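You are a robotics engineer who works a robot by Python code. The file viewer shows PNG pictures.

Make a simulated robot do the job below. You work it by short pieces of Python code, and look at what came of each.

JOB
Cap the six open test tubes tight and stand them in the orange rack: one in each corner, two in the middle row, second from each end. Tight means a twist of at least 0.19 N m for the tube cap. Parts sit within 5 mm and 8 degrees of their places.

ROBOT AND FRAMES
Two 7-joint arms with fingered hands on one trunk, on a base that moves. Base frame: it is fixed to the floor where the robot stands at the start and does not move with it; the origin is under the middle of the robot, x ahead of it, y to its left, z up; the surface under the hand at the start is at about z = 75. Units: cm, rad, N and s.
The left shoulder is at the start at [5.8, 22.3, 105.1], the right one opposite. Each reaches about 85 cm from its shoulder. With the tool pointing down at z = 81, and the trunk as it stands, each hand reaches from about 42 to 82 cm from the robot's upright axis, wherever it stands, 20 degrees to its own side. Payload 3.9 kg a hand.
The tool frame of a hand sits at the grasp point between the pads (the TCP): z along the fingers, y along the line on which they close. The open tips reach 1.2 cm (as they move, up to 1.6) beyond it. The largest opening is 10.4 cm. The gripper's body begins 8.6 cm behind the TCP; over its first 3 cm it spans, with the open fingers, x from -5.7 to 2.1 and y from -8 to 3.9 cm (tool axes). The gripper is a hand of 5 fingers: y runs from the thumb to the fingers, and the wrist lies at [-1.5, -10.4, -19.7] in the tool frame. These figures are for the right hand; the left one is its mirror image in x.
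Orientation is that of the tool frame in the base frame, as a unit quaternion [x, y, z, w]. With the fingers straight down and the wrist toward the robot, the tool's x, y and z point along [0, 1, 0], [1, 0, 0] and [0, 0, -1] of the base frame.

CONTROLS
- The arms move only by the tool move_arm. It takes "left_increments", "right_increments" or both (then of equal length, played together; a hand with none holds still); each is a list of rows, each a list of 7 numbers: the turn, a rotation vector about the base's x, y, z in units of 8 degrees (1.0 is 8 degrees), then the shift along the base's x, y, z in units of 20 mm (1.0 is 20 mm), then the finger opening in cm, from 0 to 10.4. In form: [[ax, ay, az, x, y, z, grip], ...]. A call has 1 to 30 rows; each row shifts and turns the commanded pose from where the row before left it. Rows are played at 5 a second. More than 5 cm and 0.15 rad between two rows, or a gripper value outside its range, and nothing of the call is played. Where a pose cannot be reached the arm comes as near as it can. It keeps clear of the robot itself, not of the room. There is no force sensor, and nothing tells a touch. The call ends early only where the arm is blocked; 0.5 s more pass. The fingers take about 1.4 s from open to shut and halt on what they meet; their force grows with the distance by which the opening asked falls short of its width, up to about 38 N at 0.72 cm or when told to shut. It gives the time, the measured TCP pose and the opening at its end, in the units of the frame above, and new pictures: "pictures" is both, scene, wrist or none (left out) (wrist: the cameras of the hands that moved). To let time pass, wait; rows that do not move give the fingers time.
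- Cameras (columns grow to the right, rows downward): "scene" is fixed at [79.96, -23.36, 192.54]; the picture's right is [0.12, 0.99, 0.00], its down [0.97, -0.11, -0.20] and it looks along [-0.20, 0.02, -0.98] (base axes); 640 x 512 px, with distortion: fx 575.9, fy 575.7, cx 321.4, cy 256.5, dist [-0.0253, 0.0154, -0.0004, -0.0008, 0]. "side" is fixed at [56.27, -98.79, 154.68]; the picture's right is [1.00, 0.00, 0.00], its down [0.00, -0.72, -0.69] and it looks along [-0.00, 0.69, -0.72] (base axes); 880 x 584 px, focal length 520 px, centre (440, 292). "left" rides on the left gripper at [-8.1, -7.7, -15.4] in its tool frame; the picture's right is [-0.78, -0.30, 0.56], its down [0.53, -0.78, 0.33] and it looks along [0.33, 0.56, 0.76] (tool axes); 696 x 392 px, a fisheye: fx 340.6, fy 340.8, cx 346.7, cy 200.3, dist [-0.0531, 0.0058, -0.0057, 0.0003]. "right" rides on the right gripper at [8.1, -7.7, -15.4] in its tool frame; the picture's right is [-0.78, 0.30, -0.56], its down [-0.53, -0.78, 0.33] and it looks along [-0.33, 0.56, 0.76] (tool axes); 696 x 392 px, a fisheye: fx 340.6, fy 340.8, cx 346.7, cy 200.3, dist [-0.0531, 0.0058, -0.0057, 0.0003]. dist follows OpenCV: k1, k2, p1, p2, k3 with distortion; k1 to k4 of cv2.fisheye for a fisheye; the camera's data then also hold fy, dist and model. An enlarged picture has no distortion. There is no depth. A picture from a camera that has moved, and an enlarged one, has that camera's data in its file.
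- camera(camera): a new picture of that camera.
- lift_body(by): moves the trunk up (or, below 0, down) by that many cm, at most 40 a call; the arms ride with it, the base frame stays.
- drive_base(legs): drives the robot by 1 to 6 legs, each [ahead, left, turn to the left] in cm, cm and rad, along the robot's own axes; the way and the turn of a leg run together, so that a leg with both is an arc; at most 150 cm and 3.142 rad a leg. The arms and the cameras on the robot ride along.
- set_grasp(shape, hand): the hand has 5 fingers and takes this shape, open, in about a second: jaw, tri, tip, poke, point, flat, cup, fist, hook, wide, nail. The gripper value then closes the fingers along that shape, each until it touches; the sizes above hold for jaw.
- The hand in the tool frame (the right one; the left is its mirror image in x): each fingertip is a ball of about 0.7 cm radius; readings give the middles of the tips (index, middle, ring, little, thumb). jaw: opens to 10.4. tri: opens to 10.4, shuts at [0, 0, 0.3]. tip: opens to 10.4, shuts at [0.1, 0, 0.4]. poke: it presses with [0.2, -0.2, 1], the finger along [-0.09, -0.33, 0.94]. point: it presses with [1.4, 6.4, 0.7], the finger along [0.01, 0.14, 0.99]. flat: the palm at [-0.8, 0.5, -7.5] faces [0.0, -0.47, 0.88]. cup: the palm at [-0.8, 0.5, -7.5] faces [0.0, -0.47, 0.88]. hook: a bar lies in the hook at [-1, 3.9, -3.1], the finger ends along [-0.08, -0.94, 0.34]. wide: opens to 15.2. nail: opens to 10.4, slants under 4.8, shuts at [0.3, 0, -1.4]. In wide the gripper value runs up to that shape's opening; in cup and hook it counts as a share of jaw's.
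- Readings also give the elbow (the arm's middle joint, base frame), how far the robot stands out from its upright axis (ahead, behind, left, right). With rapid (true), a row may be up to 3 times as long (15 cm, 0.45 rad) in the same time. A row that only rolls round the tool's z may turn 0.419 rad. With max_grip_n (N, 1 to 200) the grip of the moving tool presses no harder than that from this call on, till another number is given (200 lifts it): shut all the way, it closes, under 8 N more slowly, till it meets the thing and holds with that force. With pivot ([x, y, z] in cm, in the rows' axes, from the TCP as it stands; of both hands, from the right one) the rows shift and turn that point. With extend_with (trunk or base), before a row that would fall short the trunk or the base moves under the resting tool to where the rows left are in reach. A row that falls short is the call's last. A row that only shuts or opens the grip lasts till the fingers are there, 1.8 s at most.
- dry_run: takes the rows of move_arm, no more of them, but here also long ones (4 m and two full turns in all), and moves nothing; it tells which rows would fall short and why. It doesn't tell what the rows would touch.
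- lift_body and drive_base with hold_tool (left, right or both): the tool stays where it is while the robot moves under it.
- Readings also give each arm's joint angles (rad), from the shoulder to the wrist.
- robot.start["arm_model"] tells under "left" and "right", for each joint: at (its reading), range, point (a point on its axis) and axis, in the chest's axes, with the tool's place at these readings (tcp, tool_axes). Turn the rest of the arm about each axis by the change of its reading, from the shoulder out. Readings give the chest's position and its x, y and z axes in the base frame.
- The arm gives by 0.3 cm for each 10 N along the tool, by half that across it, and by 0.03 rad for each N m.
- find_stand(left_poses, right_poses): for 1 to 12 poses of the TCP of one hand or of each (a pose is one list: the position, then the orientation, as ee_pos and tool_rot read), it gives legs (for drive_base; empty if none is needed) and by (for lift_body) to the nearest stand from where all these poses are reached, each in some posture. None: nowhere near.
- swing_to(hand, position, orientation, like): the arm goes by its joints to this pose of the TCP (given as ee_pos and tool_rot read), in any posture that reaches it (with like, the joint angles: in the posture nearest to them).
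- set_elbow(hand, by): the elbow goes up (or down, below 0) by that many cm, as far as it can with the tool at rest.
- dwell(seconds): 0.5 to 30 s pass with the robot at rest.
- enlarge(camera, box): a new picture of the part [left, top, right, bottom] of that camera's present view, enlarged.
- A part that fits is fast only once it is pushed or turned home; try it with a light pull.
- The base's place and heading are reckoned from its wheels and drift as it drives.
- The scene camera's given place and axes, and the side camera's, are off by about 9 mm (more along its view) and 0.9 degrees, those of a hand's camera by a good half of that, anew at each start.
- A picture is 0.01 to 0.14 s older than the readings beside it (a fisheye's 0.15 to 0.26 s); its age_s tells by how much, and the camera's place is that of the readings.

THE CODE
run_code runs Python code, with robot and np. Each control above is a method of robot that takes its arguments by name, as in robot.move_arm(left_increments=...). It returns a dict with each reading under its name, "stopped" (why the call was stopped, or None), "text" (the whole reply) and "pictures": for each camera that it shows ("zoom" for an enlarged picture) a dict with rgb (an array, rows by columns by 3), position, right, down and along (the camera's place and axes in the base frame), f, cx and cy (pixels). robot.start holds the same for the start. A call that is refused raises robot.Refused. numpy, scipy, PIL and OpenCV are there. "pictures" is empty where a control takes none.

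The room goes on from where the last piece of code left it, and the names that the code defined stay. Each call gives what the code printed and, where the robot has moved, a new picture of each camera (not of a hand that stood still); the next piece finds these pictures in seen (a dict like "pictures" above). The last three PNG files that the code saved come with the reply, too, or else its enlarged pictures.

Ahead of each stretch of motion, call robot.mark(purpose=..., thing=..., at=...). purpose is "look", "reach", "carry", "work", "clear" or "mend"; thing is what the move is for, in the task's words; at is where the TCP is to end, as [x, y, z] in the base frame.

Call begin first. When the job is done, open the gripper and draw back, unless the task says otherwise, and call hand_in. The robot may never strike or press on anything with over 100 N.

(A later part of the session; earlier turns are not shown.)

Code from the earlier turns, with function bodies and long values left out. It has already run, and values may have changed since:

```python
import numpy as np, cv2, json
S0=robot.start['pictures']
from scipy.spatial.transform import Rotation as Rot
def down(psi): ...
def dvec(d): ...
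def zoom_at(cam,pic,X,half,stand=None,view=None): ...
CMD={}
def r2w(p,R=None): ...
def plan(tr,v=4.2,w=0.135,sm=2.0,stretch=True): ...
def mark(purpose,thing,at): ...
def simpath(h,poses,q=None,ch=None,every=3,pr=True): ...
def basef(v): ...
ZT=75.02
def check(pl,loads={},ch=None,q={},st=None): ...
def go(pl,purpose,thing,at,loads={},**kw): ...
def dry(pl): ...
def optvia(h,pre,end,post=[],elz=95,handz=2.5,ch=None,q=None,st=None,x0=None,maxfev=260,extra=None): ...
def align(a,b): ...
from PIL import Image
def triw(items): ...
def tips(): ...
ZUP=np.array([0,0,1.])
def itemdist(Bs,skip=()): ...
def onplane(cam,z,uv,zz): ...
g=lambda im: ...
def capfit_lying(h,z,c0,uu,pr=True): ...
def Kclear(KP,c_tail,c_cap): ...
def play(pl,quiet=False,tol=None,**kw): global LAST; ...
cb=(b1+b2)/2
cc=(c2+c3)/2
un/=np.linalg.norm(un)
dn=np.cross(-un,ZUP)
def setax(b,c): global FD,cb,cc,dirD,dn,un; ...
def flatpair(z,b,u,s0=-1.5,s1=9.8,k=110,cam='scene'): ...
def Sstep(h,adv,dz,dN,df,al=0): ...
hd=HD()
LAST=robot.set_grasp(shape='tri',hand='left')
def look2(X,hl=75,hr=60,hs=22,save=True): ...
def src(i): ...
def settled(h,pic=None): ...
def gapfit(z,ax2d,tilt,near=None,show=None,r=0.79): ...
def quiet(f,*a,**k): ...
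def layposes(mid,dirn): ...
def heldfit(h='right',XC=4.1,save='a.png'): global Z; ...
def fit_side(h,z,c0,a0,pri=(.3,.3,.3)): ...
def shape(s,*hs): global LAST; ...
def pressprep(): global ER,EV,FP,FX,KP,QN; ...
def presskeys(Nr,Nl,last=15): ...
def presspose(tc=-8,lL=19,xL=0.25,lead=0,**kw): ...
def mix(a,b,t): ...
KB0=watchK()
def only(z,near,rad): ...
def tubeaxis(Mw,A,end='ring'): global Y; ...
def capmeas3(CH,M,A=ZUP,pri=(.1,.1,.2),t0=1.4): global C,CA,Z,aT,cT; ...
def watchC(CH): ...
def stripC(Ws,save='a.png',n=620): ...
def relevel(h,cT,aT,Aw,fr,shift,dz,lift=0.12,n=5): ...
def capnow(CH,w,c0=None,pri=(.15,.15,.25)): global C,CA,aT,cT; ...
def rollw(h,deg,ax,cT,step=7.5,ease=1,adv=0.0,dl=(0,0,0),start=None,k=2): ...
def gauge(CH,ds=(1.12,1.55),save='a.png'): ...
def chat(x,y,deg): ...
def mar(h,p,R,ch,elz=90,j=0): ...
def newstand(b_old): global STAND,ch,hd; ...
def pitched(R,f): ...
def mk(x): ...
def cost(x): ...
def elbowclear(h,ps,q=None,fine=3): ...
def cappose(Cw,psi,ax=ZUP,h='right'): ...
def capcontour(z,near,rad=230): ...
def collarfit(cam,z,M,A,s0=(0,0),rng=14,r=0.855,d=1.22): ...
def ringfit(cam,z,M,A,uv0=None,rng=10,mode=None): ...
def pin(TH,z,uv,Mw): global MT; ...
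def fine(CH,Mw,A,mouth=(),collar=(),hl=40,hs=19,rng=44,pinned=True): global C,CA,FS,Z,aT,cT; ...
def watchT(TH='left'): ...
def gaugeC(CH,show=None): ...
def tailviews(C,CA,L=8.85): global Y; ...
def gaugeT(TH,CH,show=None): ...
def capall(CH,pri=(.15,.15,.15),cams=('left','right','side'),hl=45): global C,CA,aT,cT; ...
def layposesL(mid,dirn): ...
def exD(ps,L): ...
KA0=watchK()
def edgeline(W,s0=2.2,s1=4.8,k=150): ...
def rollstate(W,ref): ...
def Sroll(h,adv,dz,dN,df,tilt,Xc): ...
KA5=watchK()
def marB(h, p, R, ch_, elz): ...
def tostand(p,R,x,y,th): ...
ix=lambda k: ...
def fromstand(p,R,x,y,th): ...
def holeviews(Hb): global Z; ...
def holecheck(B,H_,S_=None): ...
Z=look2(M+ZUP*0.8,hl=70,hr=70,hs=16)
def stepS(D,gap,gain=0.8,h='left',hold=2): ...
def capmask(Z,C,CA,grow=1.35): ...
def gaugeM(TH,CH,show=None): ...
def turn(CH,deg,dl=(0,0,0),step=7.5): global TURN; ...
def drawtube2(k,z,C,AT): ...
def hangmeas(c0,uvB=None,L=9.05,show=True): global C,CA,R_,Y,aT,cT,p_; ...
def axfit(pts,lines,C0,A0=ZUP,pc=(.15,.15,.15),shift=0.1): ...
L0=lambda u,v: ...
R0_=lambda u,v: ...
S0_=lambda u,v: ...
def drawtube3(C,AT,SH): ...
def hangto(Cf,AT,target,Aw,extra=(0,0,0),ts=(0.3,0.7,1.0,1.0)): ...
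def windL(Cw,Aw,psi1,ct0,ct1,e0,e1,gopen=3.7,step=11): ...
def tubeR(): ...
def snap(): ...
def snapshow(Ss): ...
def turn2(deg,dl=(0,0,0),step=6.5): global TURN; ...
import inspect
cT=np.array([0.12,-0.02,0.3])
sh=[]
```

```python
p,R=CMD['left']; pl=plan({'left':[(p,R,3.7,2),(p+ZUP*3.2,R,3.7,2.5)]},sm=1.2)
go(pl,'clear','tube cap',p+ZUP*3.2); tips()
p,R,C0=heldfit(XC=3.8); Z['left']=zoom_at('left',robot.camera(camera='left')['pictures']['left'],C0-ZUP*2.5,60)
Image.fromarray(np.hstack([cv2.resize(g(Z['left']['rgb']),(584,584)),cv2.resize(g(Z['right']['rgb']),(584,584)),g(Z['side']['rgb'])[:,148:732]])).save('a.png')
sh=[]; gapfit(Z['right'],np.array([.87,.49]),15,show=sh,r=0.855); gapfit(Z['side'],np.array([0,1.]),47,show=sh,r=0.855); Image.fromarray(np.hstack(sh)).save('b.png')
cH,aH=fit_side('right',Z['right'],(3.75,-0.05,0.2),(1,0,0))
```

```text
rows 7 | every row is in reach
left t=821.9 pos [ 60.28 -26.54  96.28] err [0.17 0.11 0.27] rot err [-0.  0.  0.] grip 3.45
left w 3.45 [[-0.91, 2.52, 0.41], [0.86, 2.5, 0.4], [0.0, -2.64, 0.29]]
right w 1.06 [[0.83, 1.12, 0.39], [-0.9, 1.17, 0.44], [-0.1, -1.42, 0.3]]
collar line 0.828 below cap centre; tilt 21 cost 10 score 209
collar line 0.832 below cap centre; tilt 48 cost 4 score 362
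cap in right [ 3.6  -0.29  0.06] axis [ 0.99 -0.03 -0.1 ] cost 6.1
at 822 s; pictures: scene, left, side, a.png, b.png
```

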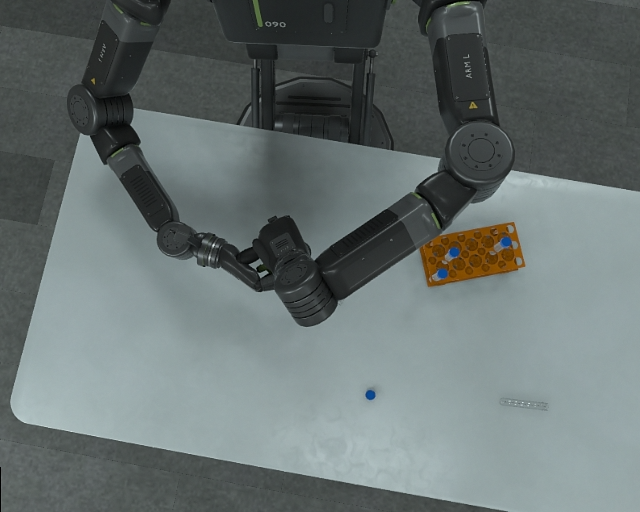

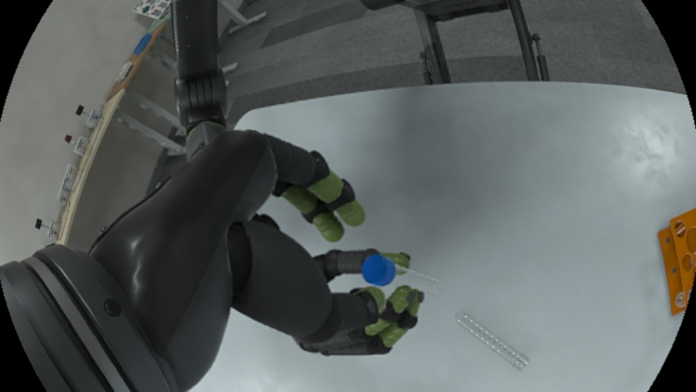

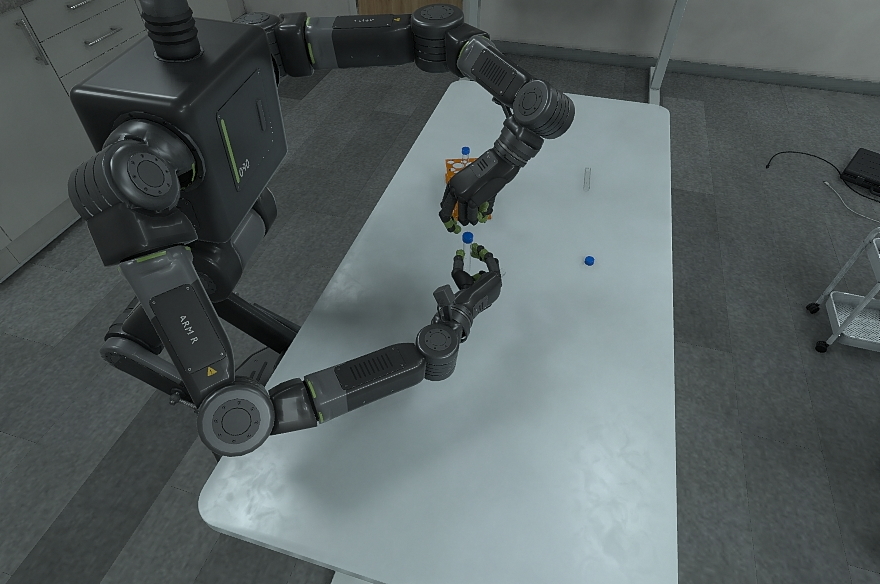

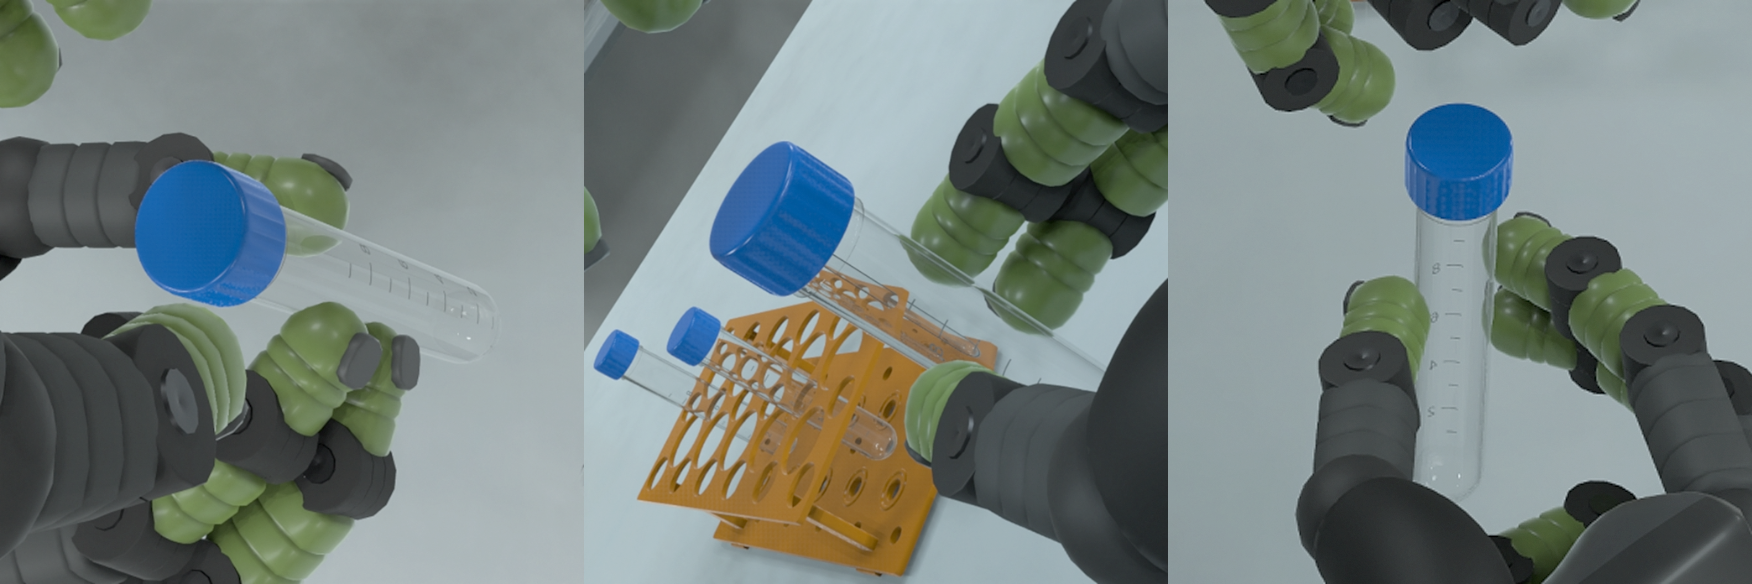

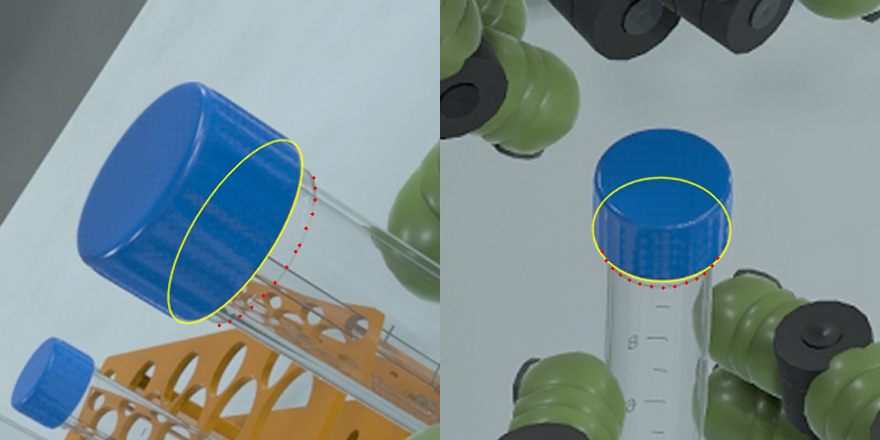

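```python
B=triw([('left',Z['left'],(457*696/584,322*696/584)),('side',Z['side'],(1451-1168+148,468))]); p,R=settled('right'); tH=R.T@(B-p); print('tail in right',tH,(cH-tH)/np.linalg.norm(cH-tH),np.linalg.norm(cH-tH))
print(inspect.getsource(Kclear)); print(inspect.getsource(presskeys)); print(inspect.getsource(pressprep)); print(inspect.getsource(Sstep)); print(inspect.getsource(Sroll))
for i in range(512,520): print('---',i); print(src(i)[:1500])
```

```text
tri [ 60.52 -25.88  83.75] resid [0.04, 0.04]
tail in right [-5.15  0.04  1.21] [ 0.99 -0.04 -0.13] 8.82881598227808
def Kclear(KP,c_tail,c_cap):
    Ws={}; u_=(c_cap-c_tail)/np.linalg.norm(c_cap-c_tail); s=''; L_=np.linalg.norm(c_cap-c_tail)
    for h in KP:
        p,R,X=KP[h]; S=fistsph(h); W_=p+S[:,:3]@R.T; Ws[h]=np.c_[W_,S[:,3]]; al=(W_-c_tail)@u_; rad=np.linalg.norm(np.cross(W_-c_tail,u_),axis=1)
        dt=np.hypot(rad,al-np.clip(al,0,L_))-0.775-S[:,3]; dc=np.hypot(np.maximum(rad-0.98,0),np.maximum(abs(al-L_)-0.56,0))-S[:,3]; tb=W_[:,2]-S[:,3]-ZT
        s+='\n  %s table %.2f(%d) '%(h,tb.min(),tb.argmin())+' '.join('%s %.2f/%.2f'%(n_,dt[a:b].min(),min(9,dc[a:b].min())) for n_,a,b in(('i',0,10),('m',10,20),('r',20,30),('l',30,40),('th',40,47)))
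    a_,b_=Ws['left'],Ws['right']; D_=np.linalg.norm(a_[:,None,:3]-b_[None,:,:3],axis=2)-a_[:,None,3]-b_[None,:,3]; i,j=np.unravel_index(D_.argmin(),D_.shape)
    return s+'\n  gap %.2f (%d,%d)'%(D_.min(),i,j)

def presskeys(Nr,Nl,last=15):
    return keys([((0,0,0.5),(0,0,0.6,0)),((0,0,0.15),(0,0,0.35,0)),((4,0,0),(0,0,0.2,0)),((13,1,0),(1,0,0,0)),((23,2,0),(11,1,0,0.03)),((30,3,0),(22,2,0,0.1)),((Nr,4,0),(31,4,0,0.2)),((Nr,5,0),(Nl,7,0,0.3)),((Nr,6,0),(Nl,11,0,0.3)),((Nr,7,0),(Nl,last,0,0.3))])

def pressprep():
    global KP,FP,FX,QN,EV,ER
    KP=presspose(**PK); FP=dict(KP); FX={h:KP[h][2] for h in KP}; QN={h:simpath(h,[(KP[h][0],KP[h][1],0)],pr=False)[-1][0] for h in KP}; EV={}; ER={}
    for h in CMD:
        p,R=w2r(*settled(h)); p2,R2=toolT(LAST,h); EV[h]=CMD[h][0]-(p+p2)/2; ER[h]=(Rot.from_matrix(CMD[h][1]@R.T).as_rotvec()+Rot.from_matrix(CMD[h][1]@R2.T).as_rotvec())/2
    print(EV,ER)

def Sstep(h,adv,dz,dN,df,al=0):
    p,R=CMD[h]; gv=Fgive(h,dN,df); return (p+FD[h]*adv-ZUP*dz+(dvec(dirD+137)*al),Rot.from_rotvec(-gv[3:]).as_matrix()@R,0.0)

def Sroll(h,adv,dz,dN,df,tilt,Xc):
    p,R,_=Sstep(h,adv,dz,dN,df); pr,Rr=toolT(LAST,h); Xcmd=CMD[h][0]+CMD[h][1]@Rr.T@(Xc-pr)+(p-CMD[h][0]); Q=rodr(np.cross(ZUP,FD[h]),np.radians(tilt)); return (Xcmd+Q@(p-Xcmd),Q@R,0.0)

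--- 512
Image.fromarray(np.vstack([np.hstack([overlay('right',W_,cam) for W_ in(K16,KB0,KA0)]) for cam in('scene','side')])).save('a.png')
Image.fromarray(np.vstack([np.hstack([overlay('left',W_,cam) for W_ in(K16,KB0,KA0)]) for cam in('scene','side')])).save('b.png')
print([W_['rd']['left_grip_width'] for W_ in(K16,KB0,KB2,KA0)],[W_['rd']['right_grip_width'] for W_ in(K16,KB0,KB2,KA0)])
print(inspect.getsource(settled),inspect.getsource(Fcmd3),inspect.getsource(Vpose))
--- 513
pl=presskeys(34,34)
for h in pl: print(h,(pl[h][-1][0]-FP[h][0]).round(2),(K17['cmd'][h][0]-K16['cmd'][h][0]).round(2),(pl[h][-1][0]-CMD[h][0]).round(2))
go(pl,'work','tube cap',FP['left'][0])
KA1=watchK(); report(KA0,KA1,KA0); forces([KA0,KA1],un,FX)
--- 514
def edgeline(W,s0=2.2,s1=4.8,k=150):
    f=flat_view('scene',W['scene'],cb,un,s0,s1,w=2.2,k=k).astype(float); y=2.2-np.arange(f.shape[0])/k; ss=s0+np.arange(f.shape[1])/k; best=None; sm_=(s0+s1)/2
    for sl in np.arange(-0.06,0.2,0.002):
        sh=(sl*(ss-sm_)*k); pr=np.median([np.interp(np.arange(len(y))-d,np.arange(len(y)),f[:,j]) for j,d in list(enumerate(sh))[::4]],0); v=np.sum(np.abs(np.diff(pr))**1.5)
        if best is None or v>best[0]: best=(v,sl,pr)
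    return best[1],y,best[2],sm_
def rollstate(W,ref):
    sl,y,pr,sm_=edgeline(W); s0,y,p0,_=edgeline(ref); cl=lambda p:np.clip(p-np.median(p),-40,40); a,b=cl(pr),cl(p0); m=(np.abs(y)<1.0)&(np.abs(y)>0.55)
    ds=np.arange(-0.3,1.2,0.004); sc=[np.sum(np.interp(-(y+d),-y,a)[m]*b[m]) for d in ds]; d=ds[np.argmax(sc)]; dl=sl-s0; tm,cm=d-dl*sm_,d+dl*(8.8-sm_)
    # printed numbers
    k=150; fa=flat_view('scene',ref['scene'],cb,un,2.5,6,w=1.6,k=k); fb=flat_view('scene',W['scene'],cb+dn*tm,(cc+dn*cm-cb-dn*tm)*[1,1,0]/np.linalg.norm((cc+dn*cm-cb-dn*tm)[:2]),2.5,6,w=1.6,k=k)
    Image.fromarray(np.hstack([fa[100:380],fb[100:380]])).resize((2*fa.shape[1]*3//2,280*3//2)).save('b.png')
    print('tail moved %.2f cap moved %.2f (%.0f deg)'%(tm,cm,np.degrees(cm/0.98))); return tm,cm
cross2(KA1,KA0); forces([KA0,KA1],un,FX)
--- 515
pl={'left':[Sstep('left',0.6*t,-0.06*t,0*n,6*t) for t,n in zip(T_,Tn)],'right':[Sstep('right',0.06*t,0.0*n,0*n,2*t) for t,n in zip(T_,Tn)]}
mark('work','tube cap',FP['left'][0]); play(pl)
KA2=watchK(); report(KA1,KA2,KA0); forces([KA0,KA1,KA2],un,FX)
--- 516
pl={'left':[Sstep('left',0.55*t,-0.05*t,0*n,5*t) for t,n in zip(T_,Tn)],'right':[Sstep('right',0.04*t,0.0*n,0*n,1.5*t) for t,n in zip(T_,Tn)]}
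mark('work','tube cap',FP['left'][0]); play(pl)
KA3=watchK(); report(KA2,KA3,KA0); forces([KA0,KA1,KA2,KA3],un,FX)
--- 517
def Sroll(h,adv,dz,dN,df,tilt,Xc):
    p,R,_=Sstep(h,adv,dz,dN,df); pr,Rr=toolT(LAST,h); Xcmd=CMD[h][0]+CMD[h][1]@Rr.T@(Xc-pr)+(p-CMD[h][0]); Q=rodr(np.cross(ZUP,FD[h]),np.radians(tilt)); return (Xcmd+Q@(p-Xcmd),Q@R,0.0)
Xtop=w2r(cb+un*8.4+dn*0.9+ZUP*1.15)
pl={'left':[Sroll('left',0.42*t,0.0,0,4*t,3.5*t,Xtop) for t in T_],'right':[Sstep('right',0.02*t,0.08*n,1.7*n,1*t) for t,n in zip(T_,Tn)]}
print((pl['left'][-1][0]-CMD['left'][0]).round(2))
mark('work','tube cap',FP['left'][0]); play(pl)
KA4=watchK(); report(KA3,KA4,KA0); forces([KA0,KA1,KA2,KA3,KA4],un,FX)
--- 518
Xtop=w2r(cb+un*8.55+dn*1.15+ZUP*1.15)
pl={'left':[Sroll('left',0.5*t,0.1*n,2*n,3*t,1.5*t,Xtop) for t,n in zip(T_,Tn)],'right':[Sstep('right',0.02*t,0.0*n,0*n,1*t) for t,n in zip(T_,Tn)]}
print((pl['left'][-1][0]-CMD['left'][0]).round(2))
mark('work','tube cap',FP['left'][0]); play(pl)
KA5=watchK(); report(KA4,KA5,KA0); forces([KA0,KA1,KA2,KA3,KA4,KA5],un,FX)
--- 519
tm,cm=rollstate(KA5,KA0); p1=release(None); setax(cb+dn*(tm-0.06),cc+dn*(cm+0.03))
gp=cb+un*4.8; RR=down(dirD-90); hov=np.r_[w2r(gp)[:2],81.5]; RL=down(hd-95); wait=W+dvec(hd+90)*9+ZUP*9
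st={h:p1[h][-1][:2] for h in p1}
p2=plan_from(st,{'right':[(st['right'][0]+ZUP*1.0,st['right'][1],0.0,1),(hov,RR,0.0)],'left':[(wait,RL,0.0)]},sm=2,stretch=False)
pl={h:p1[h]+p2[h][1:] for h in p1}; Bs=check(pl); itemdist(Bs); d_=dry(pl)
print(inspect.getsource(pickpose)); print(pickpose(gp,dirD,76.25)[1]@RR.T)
at 822 s; pictures: none, as the robot has not moved
```

```python
aH=np.array([0.995,-0.035,-0.105]); aH/=np.linalg.norm(aH); cH=np.array([3.65,-0.25,0.08]); XC=3.67; TG=cH-aH*XC; LOADR={'right':(tuple(cH+aH*0.2),tuple(cH-aH*9))}
def layposes2(mid,dirn):
    u=dvec(dirn); quiet(setax,r2w(mid-u*4.45),r2w(mid+u*4.45)); R=down(dirn-90); u3=u*8.8+ZUP*0.2; u3/=np.linalg.norm(u3); R=align(R@aH,u3)@R
    gpt=np.r_[(mid+u*(4.45-XC))[:2],ZT+0.9]; return gpt-R@TG,R
PK=dict(extra=8,lL=15,xL=0.5,lead=4,tc=-6)
for yy in(-4,-8):
    mid=basef([36,yy,76]); pD,RD_=layposes2(mid,hd+125); KP=presspose(**PK); print(yy,pD,Kclear(KP,cb,cc))
    st={h:(KP[h][0],KP[h][1]) for h in KP}; pl={h:[(KP[h][0],KP[h][1],0.0),(KP[h][0]+(dn*3 if h=='left' else 0),KP[h][1],0.0)] for h in KP}
    Bs=check(pl); itemdist(Bs)
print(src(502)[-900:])
```

```text
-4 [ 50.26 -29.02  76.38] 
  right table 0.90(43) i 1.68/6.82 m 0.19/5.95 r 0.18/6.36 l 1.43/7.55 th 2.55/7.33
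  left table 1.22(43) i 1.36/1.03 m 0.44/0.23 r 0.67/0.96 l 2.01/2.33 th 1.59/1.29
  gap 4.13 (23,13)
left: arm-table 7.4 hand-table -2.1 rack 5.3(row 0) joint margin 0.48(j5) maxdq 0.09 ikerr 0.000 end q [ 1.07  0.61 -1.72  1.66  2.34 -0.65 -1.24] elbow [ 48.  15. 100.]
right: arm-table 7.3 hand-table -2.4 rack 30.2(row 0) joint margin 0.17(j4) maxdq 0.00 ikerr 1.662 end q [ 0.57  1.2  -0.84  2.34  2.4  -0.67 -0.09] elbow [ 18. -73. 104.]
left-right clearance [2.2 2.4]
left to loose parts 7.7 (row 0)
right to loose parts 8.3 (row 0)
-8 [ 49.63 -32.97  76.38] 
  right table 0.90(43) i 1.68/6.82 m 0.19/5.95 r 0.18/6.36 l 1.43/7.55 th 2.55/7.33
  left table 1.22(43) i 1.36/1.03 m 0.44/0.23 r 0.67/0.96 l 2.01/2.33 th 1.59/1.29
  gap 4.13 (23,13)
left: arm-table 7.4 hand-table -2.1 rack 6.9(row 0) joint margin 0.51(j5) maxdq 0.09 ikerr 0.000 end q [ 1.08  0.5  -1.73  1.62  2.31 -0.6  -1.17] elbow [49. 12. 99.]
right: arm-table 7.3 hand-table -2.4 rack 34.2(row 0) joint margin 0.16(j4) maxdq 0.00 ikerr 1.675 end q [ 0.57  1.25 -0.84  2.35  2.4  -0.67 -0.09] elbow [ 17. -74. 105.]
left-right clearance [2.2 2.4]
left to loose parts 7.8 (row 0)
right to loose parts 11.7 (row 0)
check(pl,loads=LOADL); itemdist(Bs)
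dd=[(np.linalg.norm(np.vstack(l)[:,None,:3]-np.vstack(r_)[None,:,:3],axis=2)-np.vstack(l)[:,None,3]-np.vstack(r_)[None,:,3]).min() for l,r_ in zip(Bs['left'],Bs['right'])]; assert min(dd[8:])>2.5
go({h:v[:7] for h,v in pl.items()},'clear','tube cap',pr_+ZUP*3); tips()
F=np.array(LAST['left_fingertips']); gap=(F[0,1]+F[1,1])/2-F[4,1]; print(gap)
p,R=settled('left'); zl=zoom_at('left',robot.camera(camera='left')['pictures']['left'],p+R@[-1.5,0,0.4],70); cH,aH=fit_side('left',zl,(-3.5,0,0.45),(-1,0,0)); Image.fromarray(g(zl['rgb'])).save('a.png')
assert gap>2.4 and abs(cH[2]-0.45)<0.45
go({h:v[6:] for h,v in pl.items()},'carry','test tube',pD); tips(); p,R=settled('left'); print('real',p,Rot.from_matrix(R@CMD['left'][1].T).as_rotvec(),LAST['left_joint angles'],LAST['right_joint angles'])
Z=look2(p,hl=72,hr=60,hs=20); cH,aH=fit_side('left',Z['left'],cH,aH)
at 822 s; pictures: none, as the robot has not moved
```

```python
mid=basef([36.5,-7,76]); pD,RD_=layposes2(mid,hd+125); KP=presspose(**PK); pr_,Rr_=CMD['right']; pl_,Rl_=CMD['left']
wait=(KP['left'][0]+ZUP*7+un*7,KP['left'][1],3.7)
wr=optvia('right',[(pr_,Rr_,0.0,1)],(pD+ZUP*3,RD_,0.0),post=[(pD+ZUP*0.6,RD_,0.0,2)],elz=90,maxfev=100)
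wl=[(pl_+ZUP*1+un*6,Rl_,3.7,3),wait]
pl=plan({'right':wr,'left':wl},sm=2,stretch=False); Bs=check(pl,loads=LOADR); itemdist(Bs); d_=dry(pl)
L=simpath('right',pl['right']+[(KP['right'][0]+ZUP*5,mix(pl['right'][-1],(KP['right'][0],KP['right'][1],0),t)[1],0) for t in np.linspace(0,1,10)]+[(KP['right'][0],KP['right'][1],0)]*2,pr=False); print(L[-1][0].round(2),L[-1][2],L[-1][1].round(0))
print(KA5['rd']['right_joint angles'],KA5['rd']['left_joint angles'],KB0['rd']['right_joint angles'])
```

```text
right via [ 0.01  0.16  0.04 -0.15  0.26 -0.01] cost 0.41
left: arm-table 14.4 hand-table 4.4 rack 9.2(row 13) joint margin 0.36(j6) maxdq 0.13 ikerr 0.000 end q [ 1.21  0.81 -1.73  1.9   2.35 -0.67 -1.13] elbow [ 47.  20. 105.]
right: arm-table 8.0 hand-table 0.4 rack 24.2(row 9) joint margin 0.27(j4) maxdq 0.17 ikerr 0.000 end q [ 1.19  0.69 -1.78  2.21  0.35 -1.17  1.19] elbow [ 35. -65. 103.]
left-right clearance [2.  2.  2.5 3.7 4.6 4.5 4.2 4.2 3.3 2.3 1.7 1.6 2.2 3.1 4.3 4.1 4.1 4.1 4.  4. ]
left to loose parts 13.8 (row 13)
right to loose parts 6.3 (row 3)
rows 19 | every row is in reach
[ 1.2   0.46 -1.75  1.    2.42 -1.57 -1.72] 2.449736745931163e-06 [ 40. -59. 102.]
[1.18, 0.403, -1.663, 1.018, 2.353, -1.571, -1.655] [1.119, 0.614, -1.733, 1.695, 2.25, -0.614, -1.143] [0.986, 0.379, -1.253, 1.038, 2.023, -1.726, -1.517]
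at 822 s; pictures: scene, side
```

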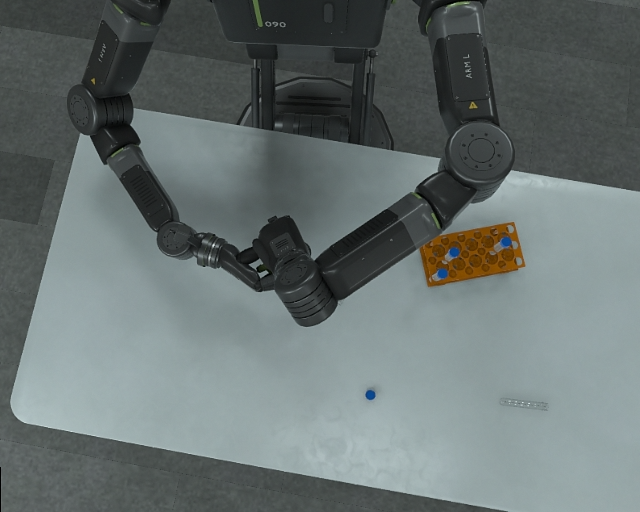

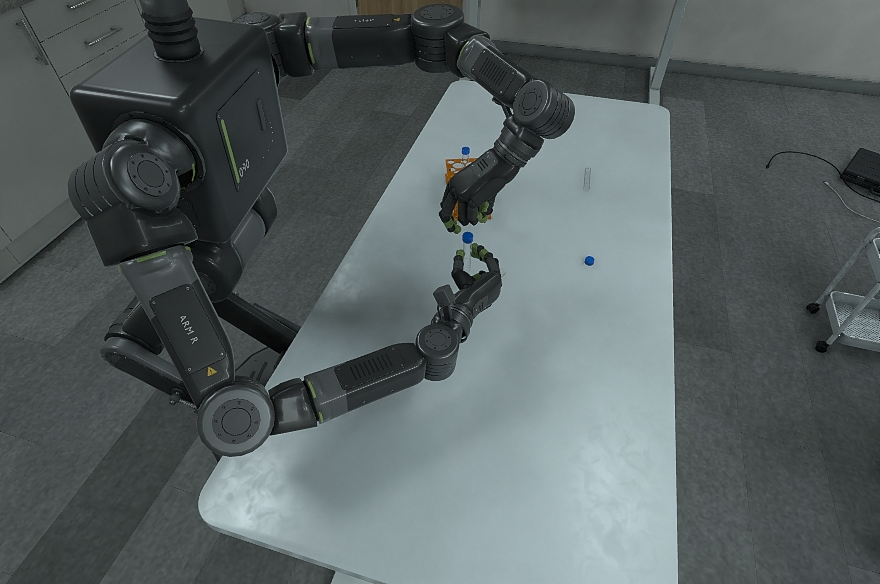

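```python
wait=(KP['left'][0]+ZUP*7.5+un*8.5,KP['left'][1],3.7); wl=[(pl_+ZUP*1.5+un*7.5,Rl_,3.7,3),wait]
pl=plan({'right':wr,'left':wl},sm=2,stretch=False); Bs=check(pl,loads=LOADR); itemdist(Bs)
r=go(pl,'carry','test tube',pD); tips(); p,R=settled('right'); print('real',p,Rot.from_matrix(R@CMD['right'][1].T).as_rotvec(),LAST['right_joint angles'])
Z=look2(p,hl=70,hr=72,hs=20); cH,aH=fit_side('right',Z['right'],cH,aH)
```

```text
left: arm-table 14.9 hand-table 4.9 rack 8.9(row 13) joint margin 0.36(j6) maxdq 0.13 ikerr 0.000 end q [ 1.22  0.85 -1.74  1.94  2.35 -0.68 -1.14] elbow [ 47.  21. 105.]
right: arm-table 8.0 hand-table 0.4 rack 24.2(row 9) joint margin 0.27(j4) maxdq 0.17 ikerr 0.000 end q [ 1.19  0.69 -1.78  2.21  0.35 -1.17  1.19] elbow [ 35. -65. 103.]
left-right clearance [2.  2.  2.9 4.6 5.8 5.8 5.5 5.2 4.2 3.3 2.9 3.1 3.7 4.6 5.7 5.6 5.3 4.6 4.4 4.4]
left to loose parts 14.8 (row 13)
right to loose parts 6.3 (row 3)
rows 19 | every row is in reach
right t=826.4 pos [ 50.14 -32.08  76.95] err [-0.14 -0.02 -0.03] rot err [0. 0. 0.] grip 0.91
left t=826.4 pos [ 43.46 -20.6   82.29] err [0.01 0.08 0.27] rot err [ 0. -0.  0.] grip 3.45
left w 3.45 [[-0.91, 2.52, 0.41], [0.86, 2.5, 0.4], [0.0, -2.64, 0.29]]
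right w 0.91 [[0.83, 1.12, 0.39], [-0.9, 1.17, 0.44], [0.03, -1.43, 0.36]]
real [ 50.51 -32.19  76.99] [-0.  0.  0.] [1.216, 0.693, -1.78, 2.234, 0.379, -1.194, 1.19]
cap in right [ 3.68 -0.22  0.2 ] axis [ 1.   -0.01 -0.09] cost 3.4
at 826 s; pictures: scene, right, left, side, a.png, b.png
```

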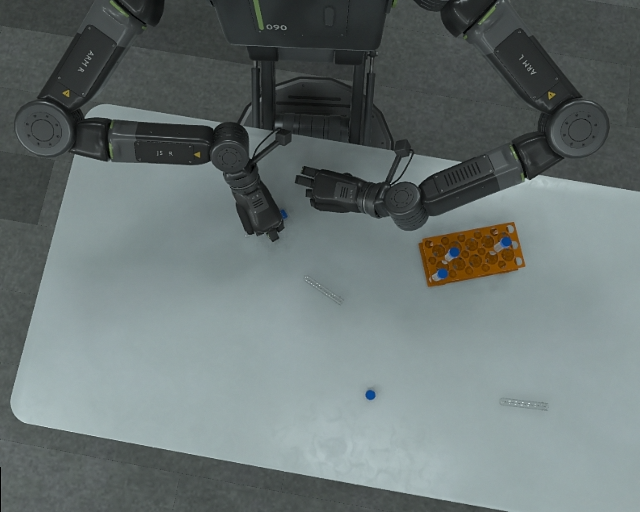

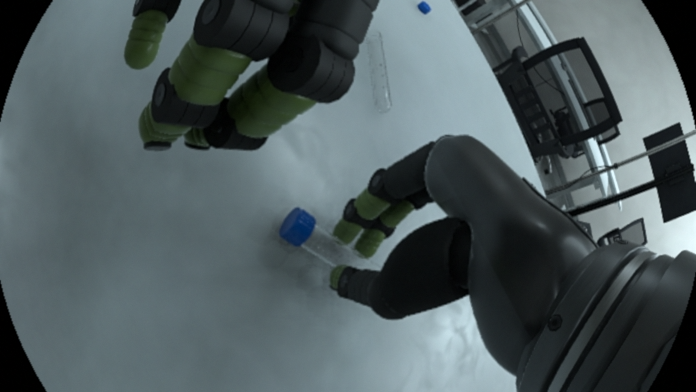

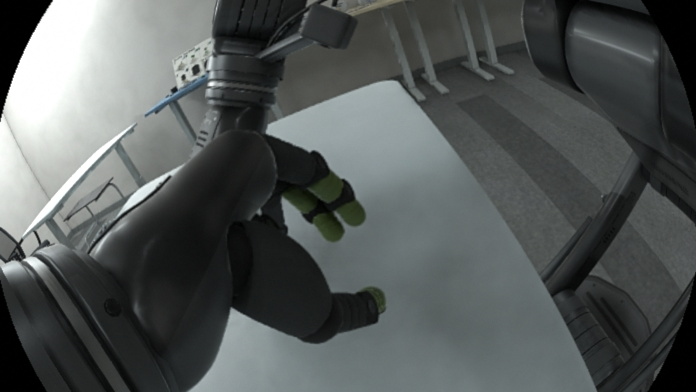

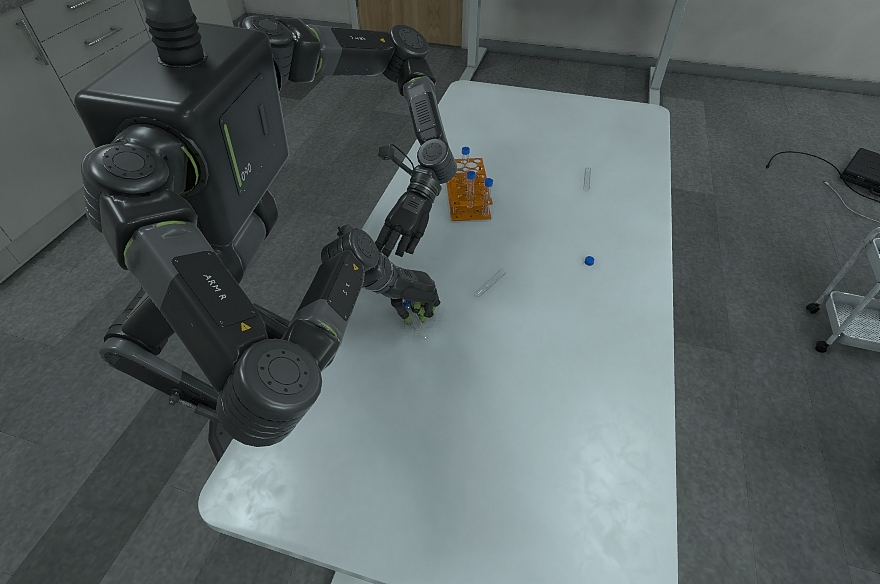

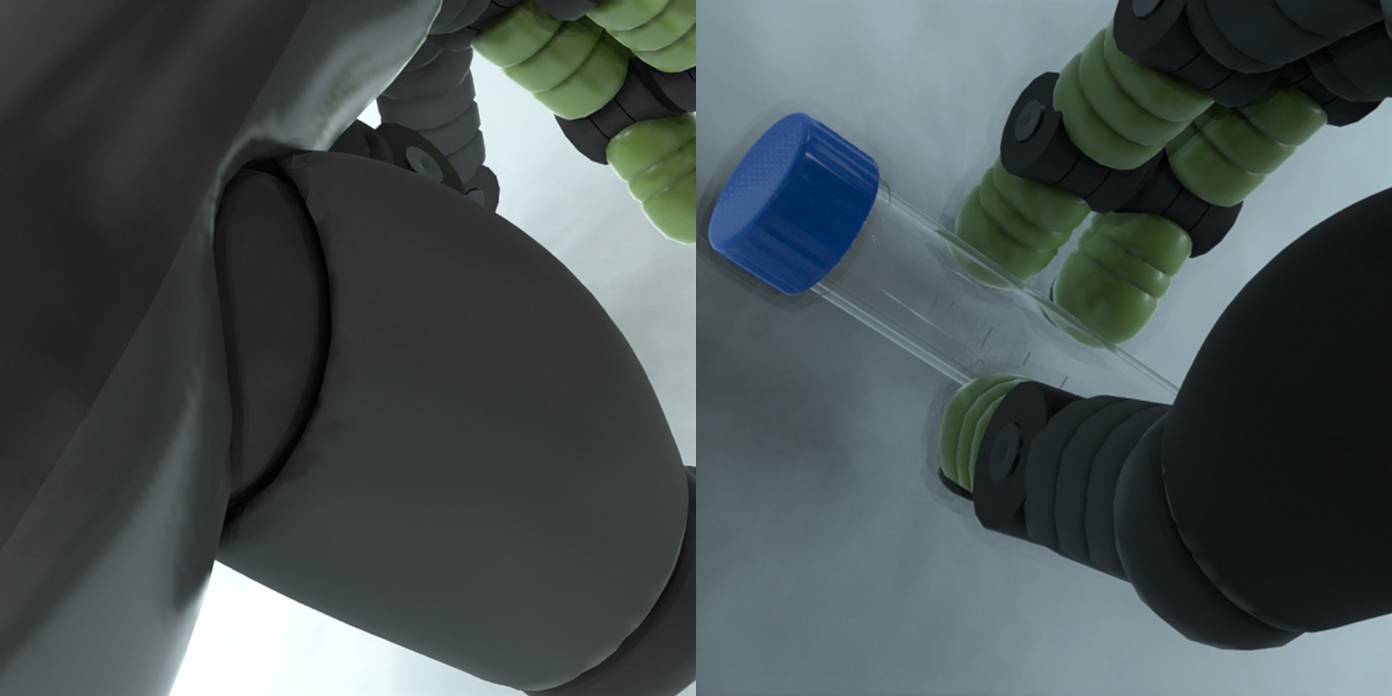

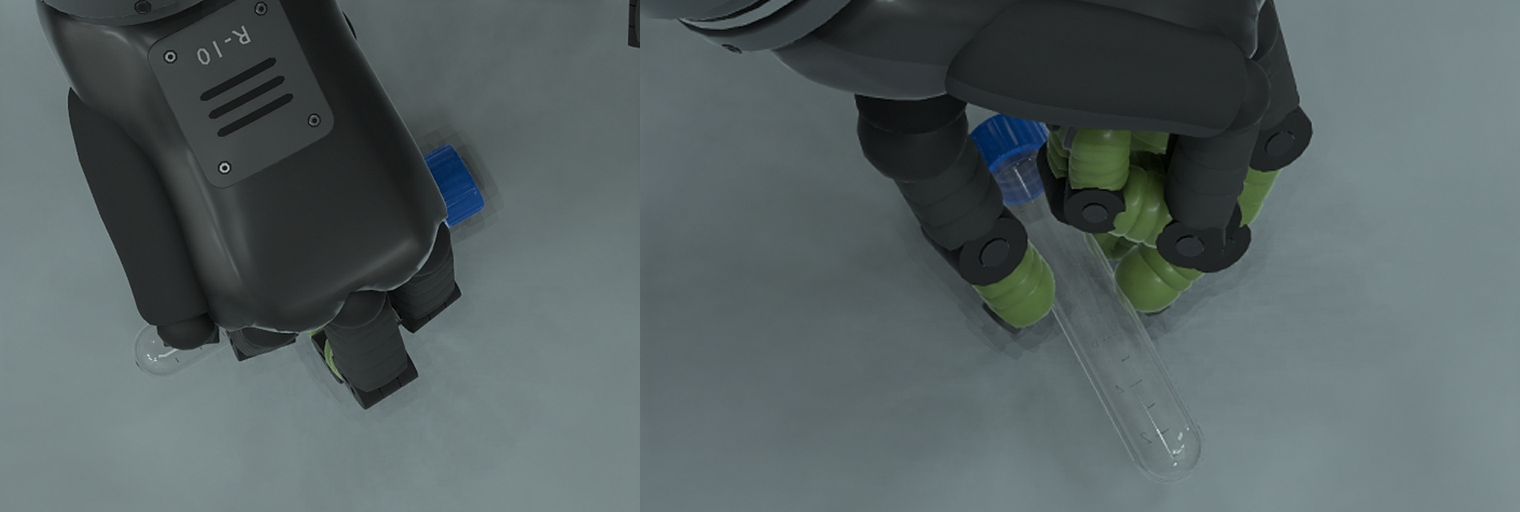

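```python
p_,R_=settled('right'); gapc=(p_+R_@cH)[2]-ZT-0.98; print('gap',gapc)
p,R=CMD['right']; q=p-ZUP*(gapc+0.06)
mark('carry','test tube',q); play({'right':[(p,R,0.0),(p-ZUP*0.35,R,0.0),(q,R,0.0),(q,R,0.0),(q,R,2.0),(q,R,3.0)]})
zr=zoom_at('right',robot.camera(camera='right')['pictures']['right'],r2w(q),80); c1,a1,im=capfit_lying('right',zr,cc,un); tips()
setax(c1-a1*8.8,c1); KP=presspose(**PK); hr=KP['right'][0]+ZUP*5.5
pl=plan({'right':[(q+ZUP*3.0,R,3.0,2.5),(hr,KP['right'][1],3.0)]},sm=1.5); Bs=check(pl); itemdist(Bs); Image.fromarray(g(zr['rgb'])).save('c.png')
assert np.linalg.norm(c1-(p_+R_@cH))<1.5
go(pl,'reach','test tube',hr); shape('fist','right','left'); print(LAST['right_joint angles'],LAST['left_joint angles'],LAST['time'])
Z=look2((cc+cb)/2,hl=70,hr=70,hs=20)
```

```text
gap 0.49114947160642375
right t=829.5 pos [ 50.18 -32.07  76.28] err [-0.1  -0.01 -0.15] rot err [0. 0. 0.] grip 2.95
right cap [ 48.84 -28.85  75.99] dir 116.8 cost 17.4
left w 3.45 [[-0.91, 2.52, 0.41], [0.86, 2.5, 0.4], [0.0, -2.64, 0.29]]
right w 2.95 [[0.95, 2.22, 0.42], [-0.81, 2.2, 0.41], [0.04, -2.35, 0.25]]
tail [ 52.8  -36.71] cap [ 48.84 -28.85] len 8.80 dir 116.8
right: arm-table 12.8 hand-table 0.2 rack 27.3(row 0) joint margin 0.25(j4) maxdq 0.45 ikerr 0.000 end q [ 1.29  0.54 -1.69  1.18  2.42 -1.59 -1.58] elbow [ 40. -62. 104.]
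left-right clearance [4.  4.3 5.  5.5 5.8 6.3 6.8 7.3 7.6 7.7 7.9 8.1 8.3 8.7 9.1 9.4 9.5 9.6]
left to loose parts 14.8 (row 0)
right to loose parts 8.8 (row 0)
rows 17 | every row is in reach
right t=833.2 pos [ 50.14 -37.95  79.53] err [ 0.06  0.07 -0.08] rot err [0. 0. 0.] grip 2.95
[1.307, 0.541, -1.707, 1.192, 2.436, -1.574, -1.581] [1.251, 0.867, -1.74, 1.97, 2.346, -0.67, -1.11] 836.4
at 836 s; pictures: scene, right, left, side, c.png, a.png, b.png
```

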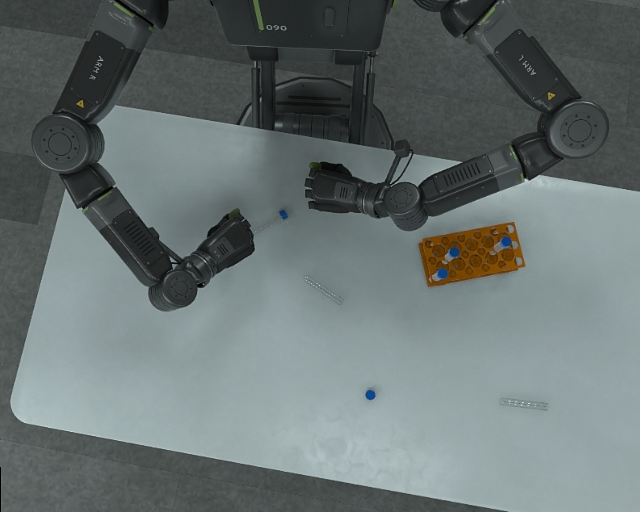

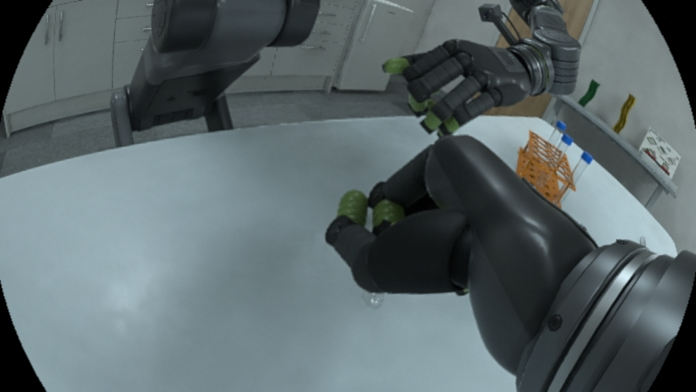

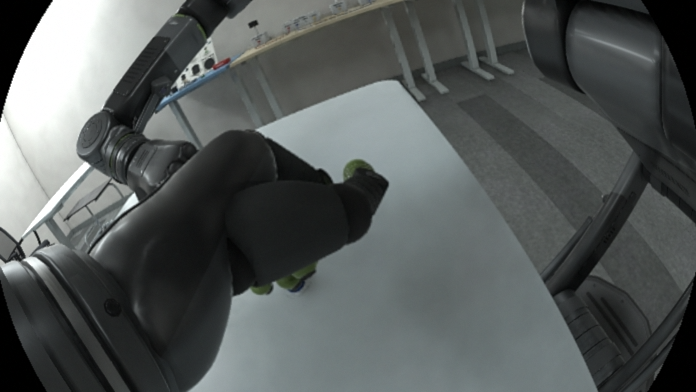

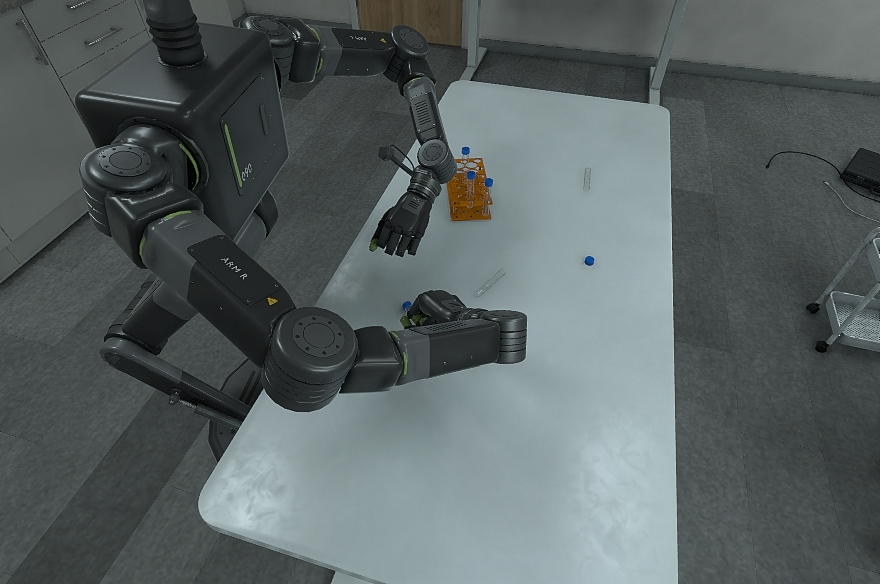

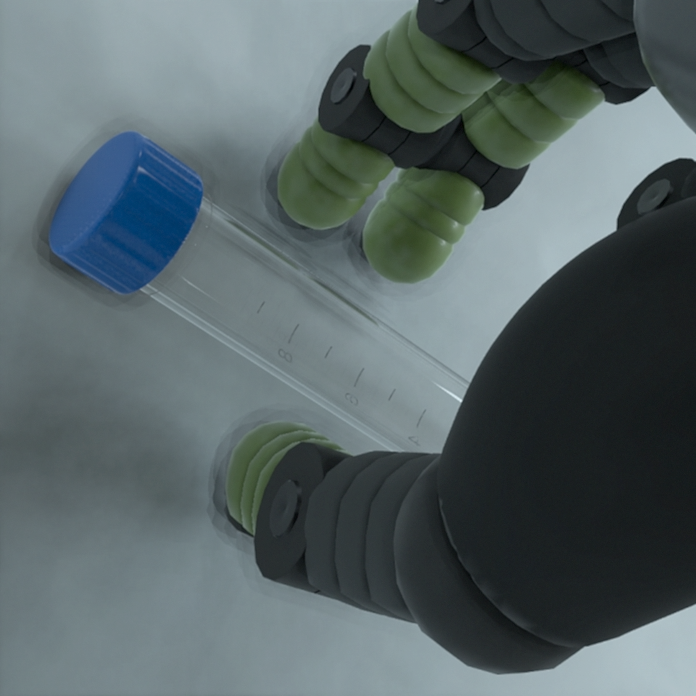

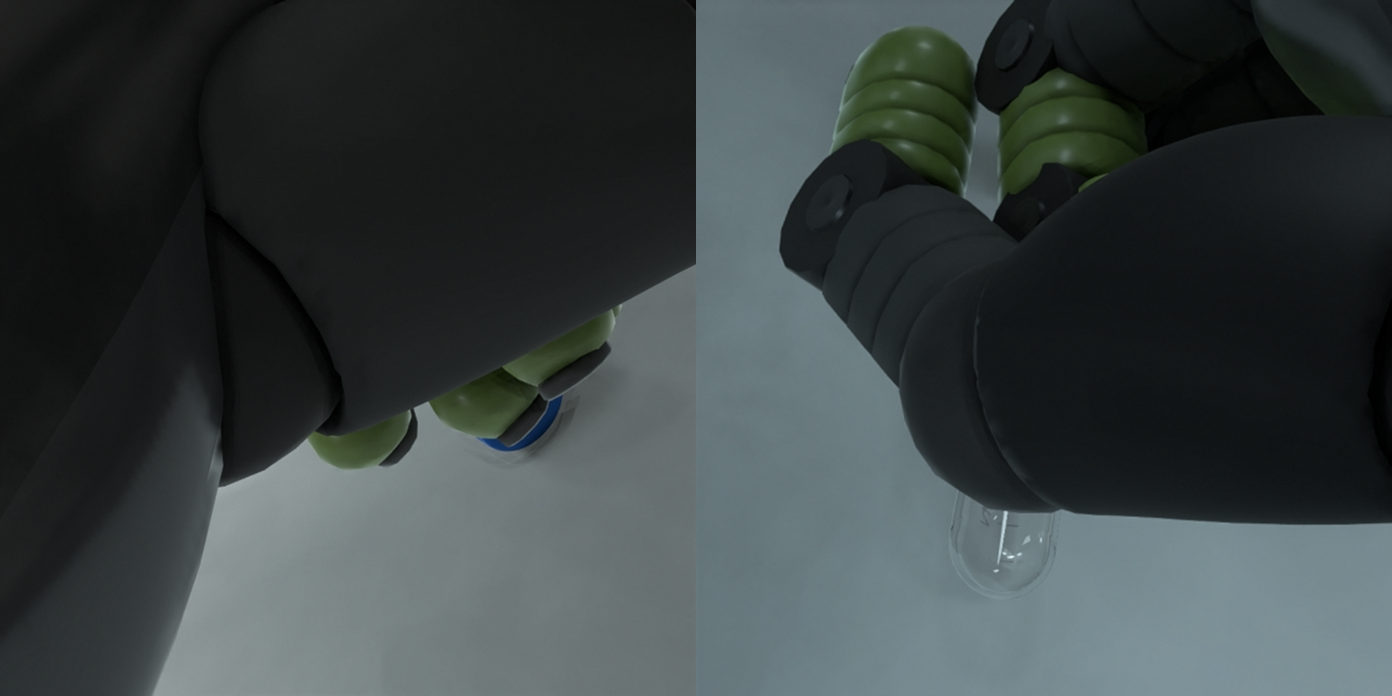

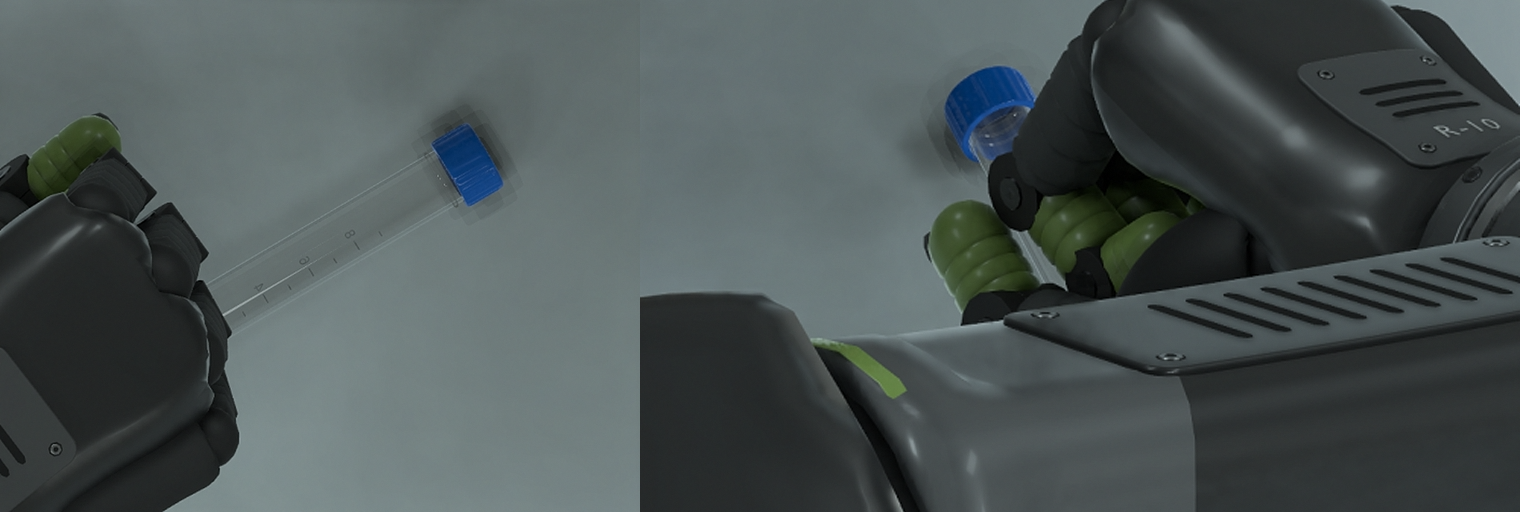

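```python
cS,aS,im=capfit_lying('scene',Z['scene'],c1,a1); c2,a2,i2=capfit_lying('side',Z['side'],c1,a1)
bR=onplane('right',Z['right'],(1003-696,542),ZT+0.775); print('tail by right cam',bR,np.linalg.norm(bR-c1),np.linalg.norm(bR-cS),np.linalg.norm(bR-c2))
u3=(cS-bR)/np.linalg.norm(cS-bR); zs=zoom_at('scene',S0['scene'],(bR+cS)/2,34)
Image.fromarray(np.vstack([flatpair(zs,bR,u3),flatpair(Z['right'],bR,u3,cam='right')])).save('a.png')
print(LAST['right_fingertips'],KA0['rd']['right_fingertips']); print(LAST['left_fingertips'],KA0['rd']['left_fingertips'])
```

```text
scene cap [ 48.74 -28.66  75.99] dir 115.4 cost 3.0
side cap [ 48.73 -28.67  75.99] dir 114.8 cost 2.0
tail by right cam [ 52.69 -36.64  75.8 ] 8.688062234431385 8.908789353406771 8.90014084100411
[[0.58, -0.59, -5.79], [-1.02, -0.7, -5.75], [-2.48, -0.99, -6.18], [-3.74, -0.92, -6.71], [2.0, 1.88, -1.96]] [[0.58, -0.52, -5.84], [-0.97, -0.72, -5.72], [-2.48, -1.03, -6.31], [-3.7, -0.95, -6.68], [2.01, 1.8, -1.88]]
[[-0.53, -0.52, -5.72], [1.0, -0.83, -5.26], [2.35, -1.01, -5.77], [3.77, -1.11, -6.2], [-1.91, 1.93, -1.99]] [[-0.65, -0.55, -5.89], [0.75, -0.66, -5.7], [2.56, -0.9, -6.32], [3.69, -1.04, -6.52], [-1.92, 1.84, -1.94]]
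at 836 s; pictures: a.png
```

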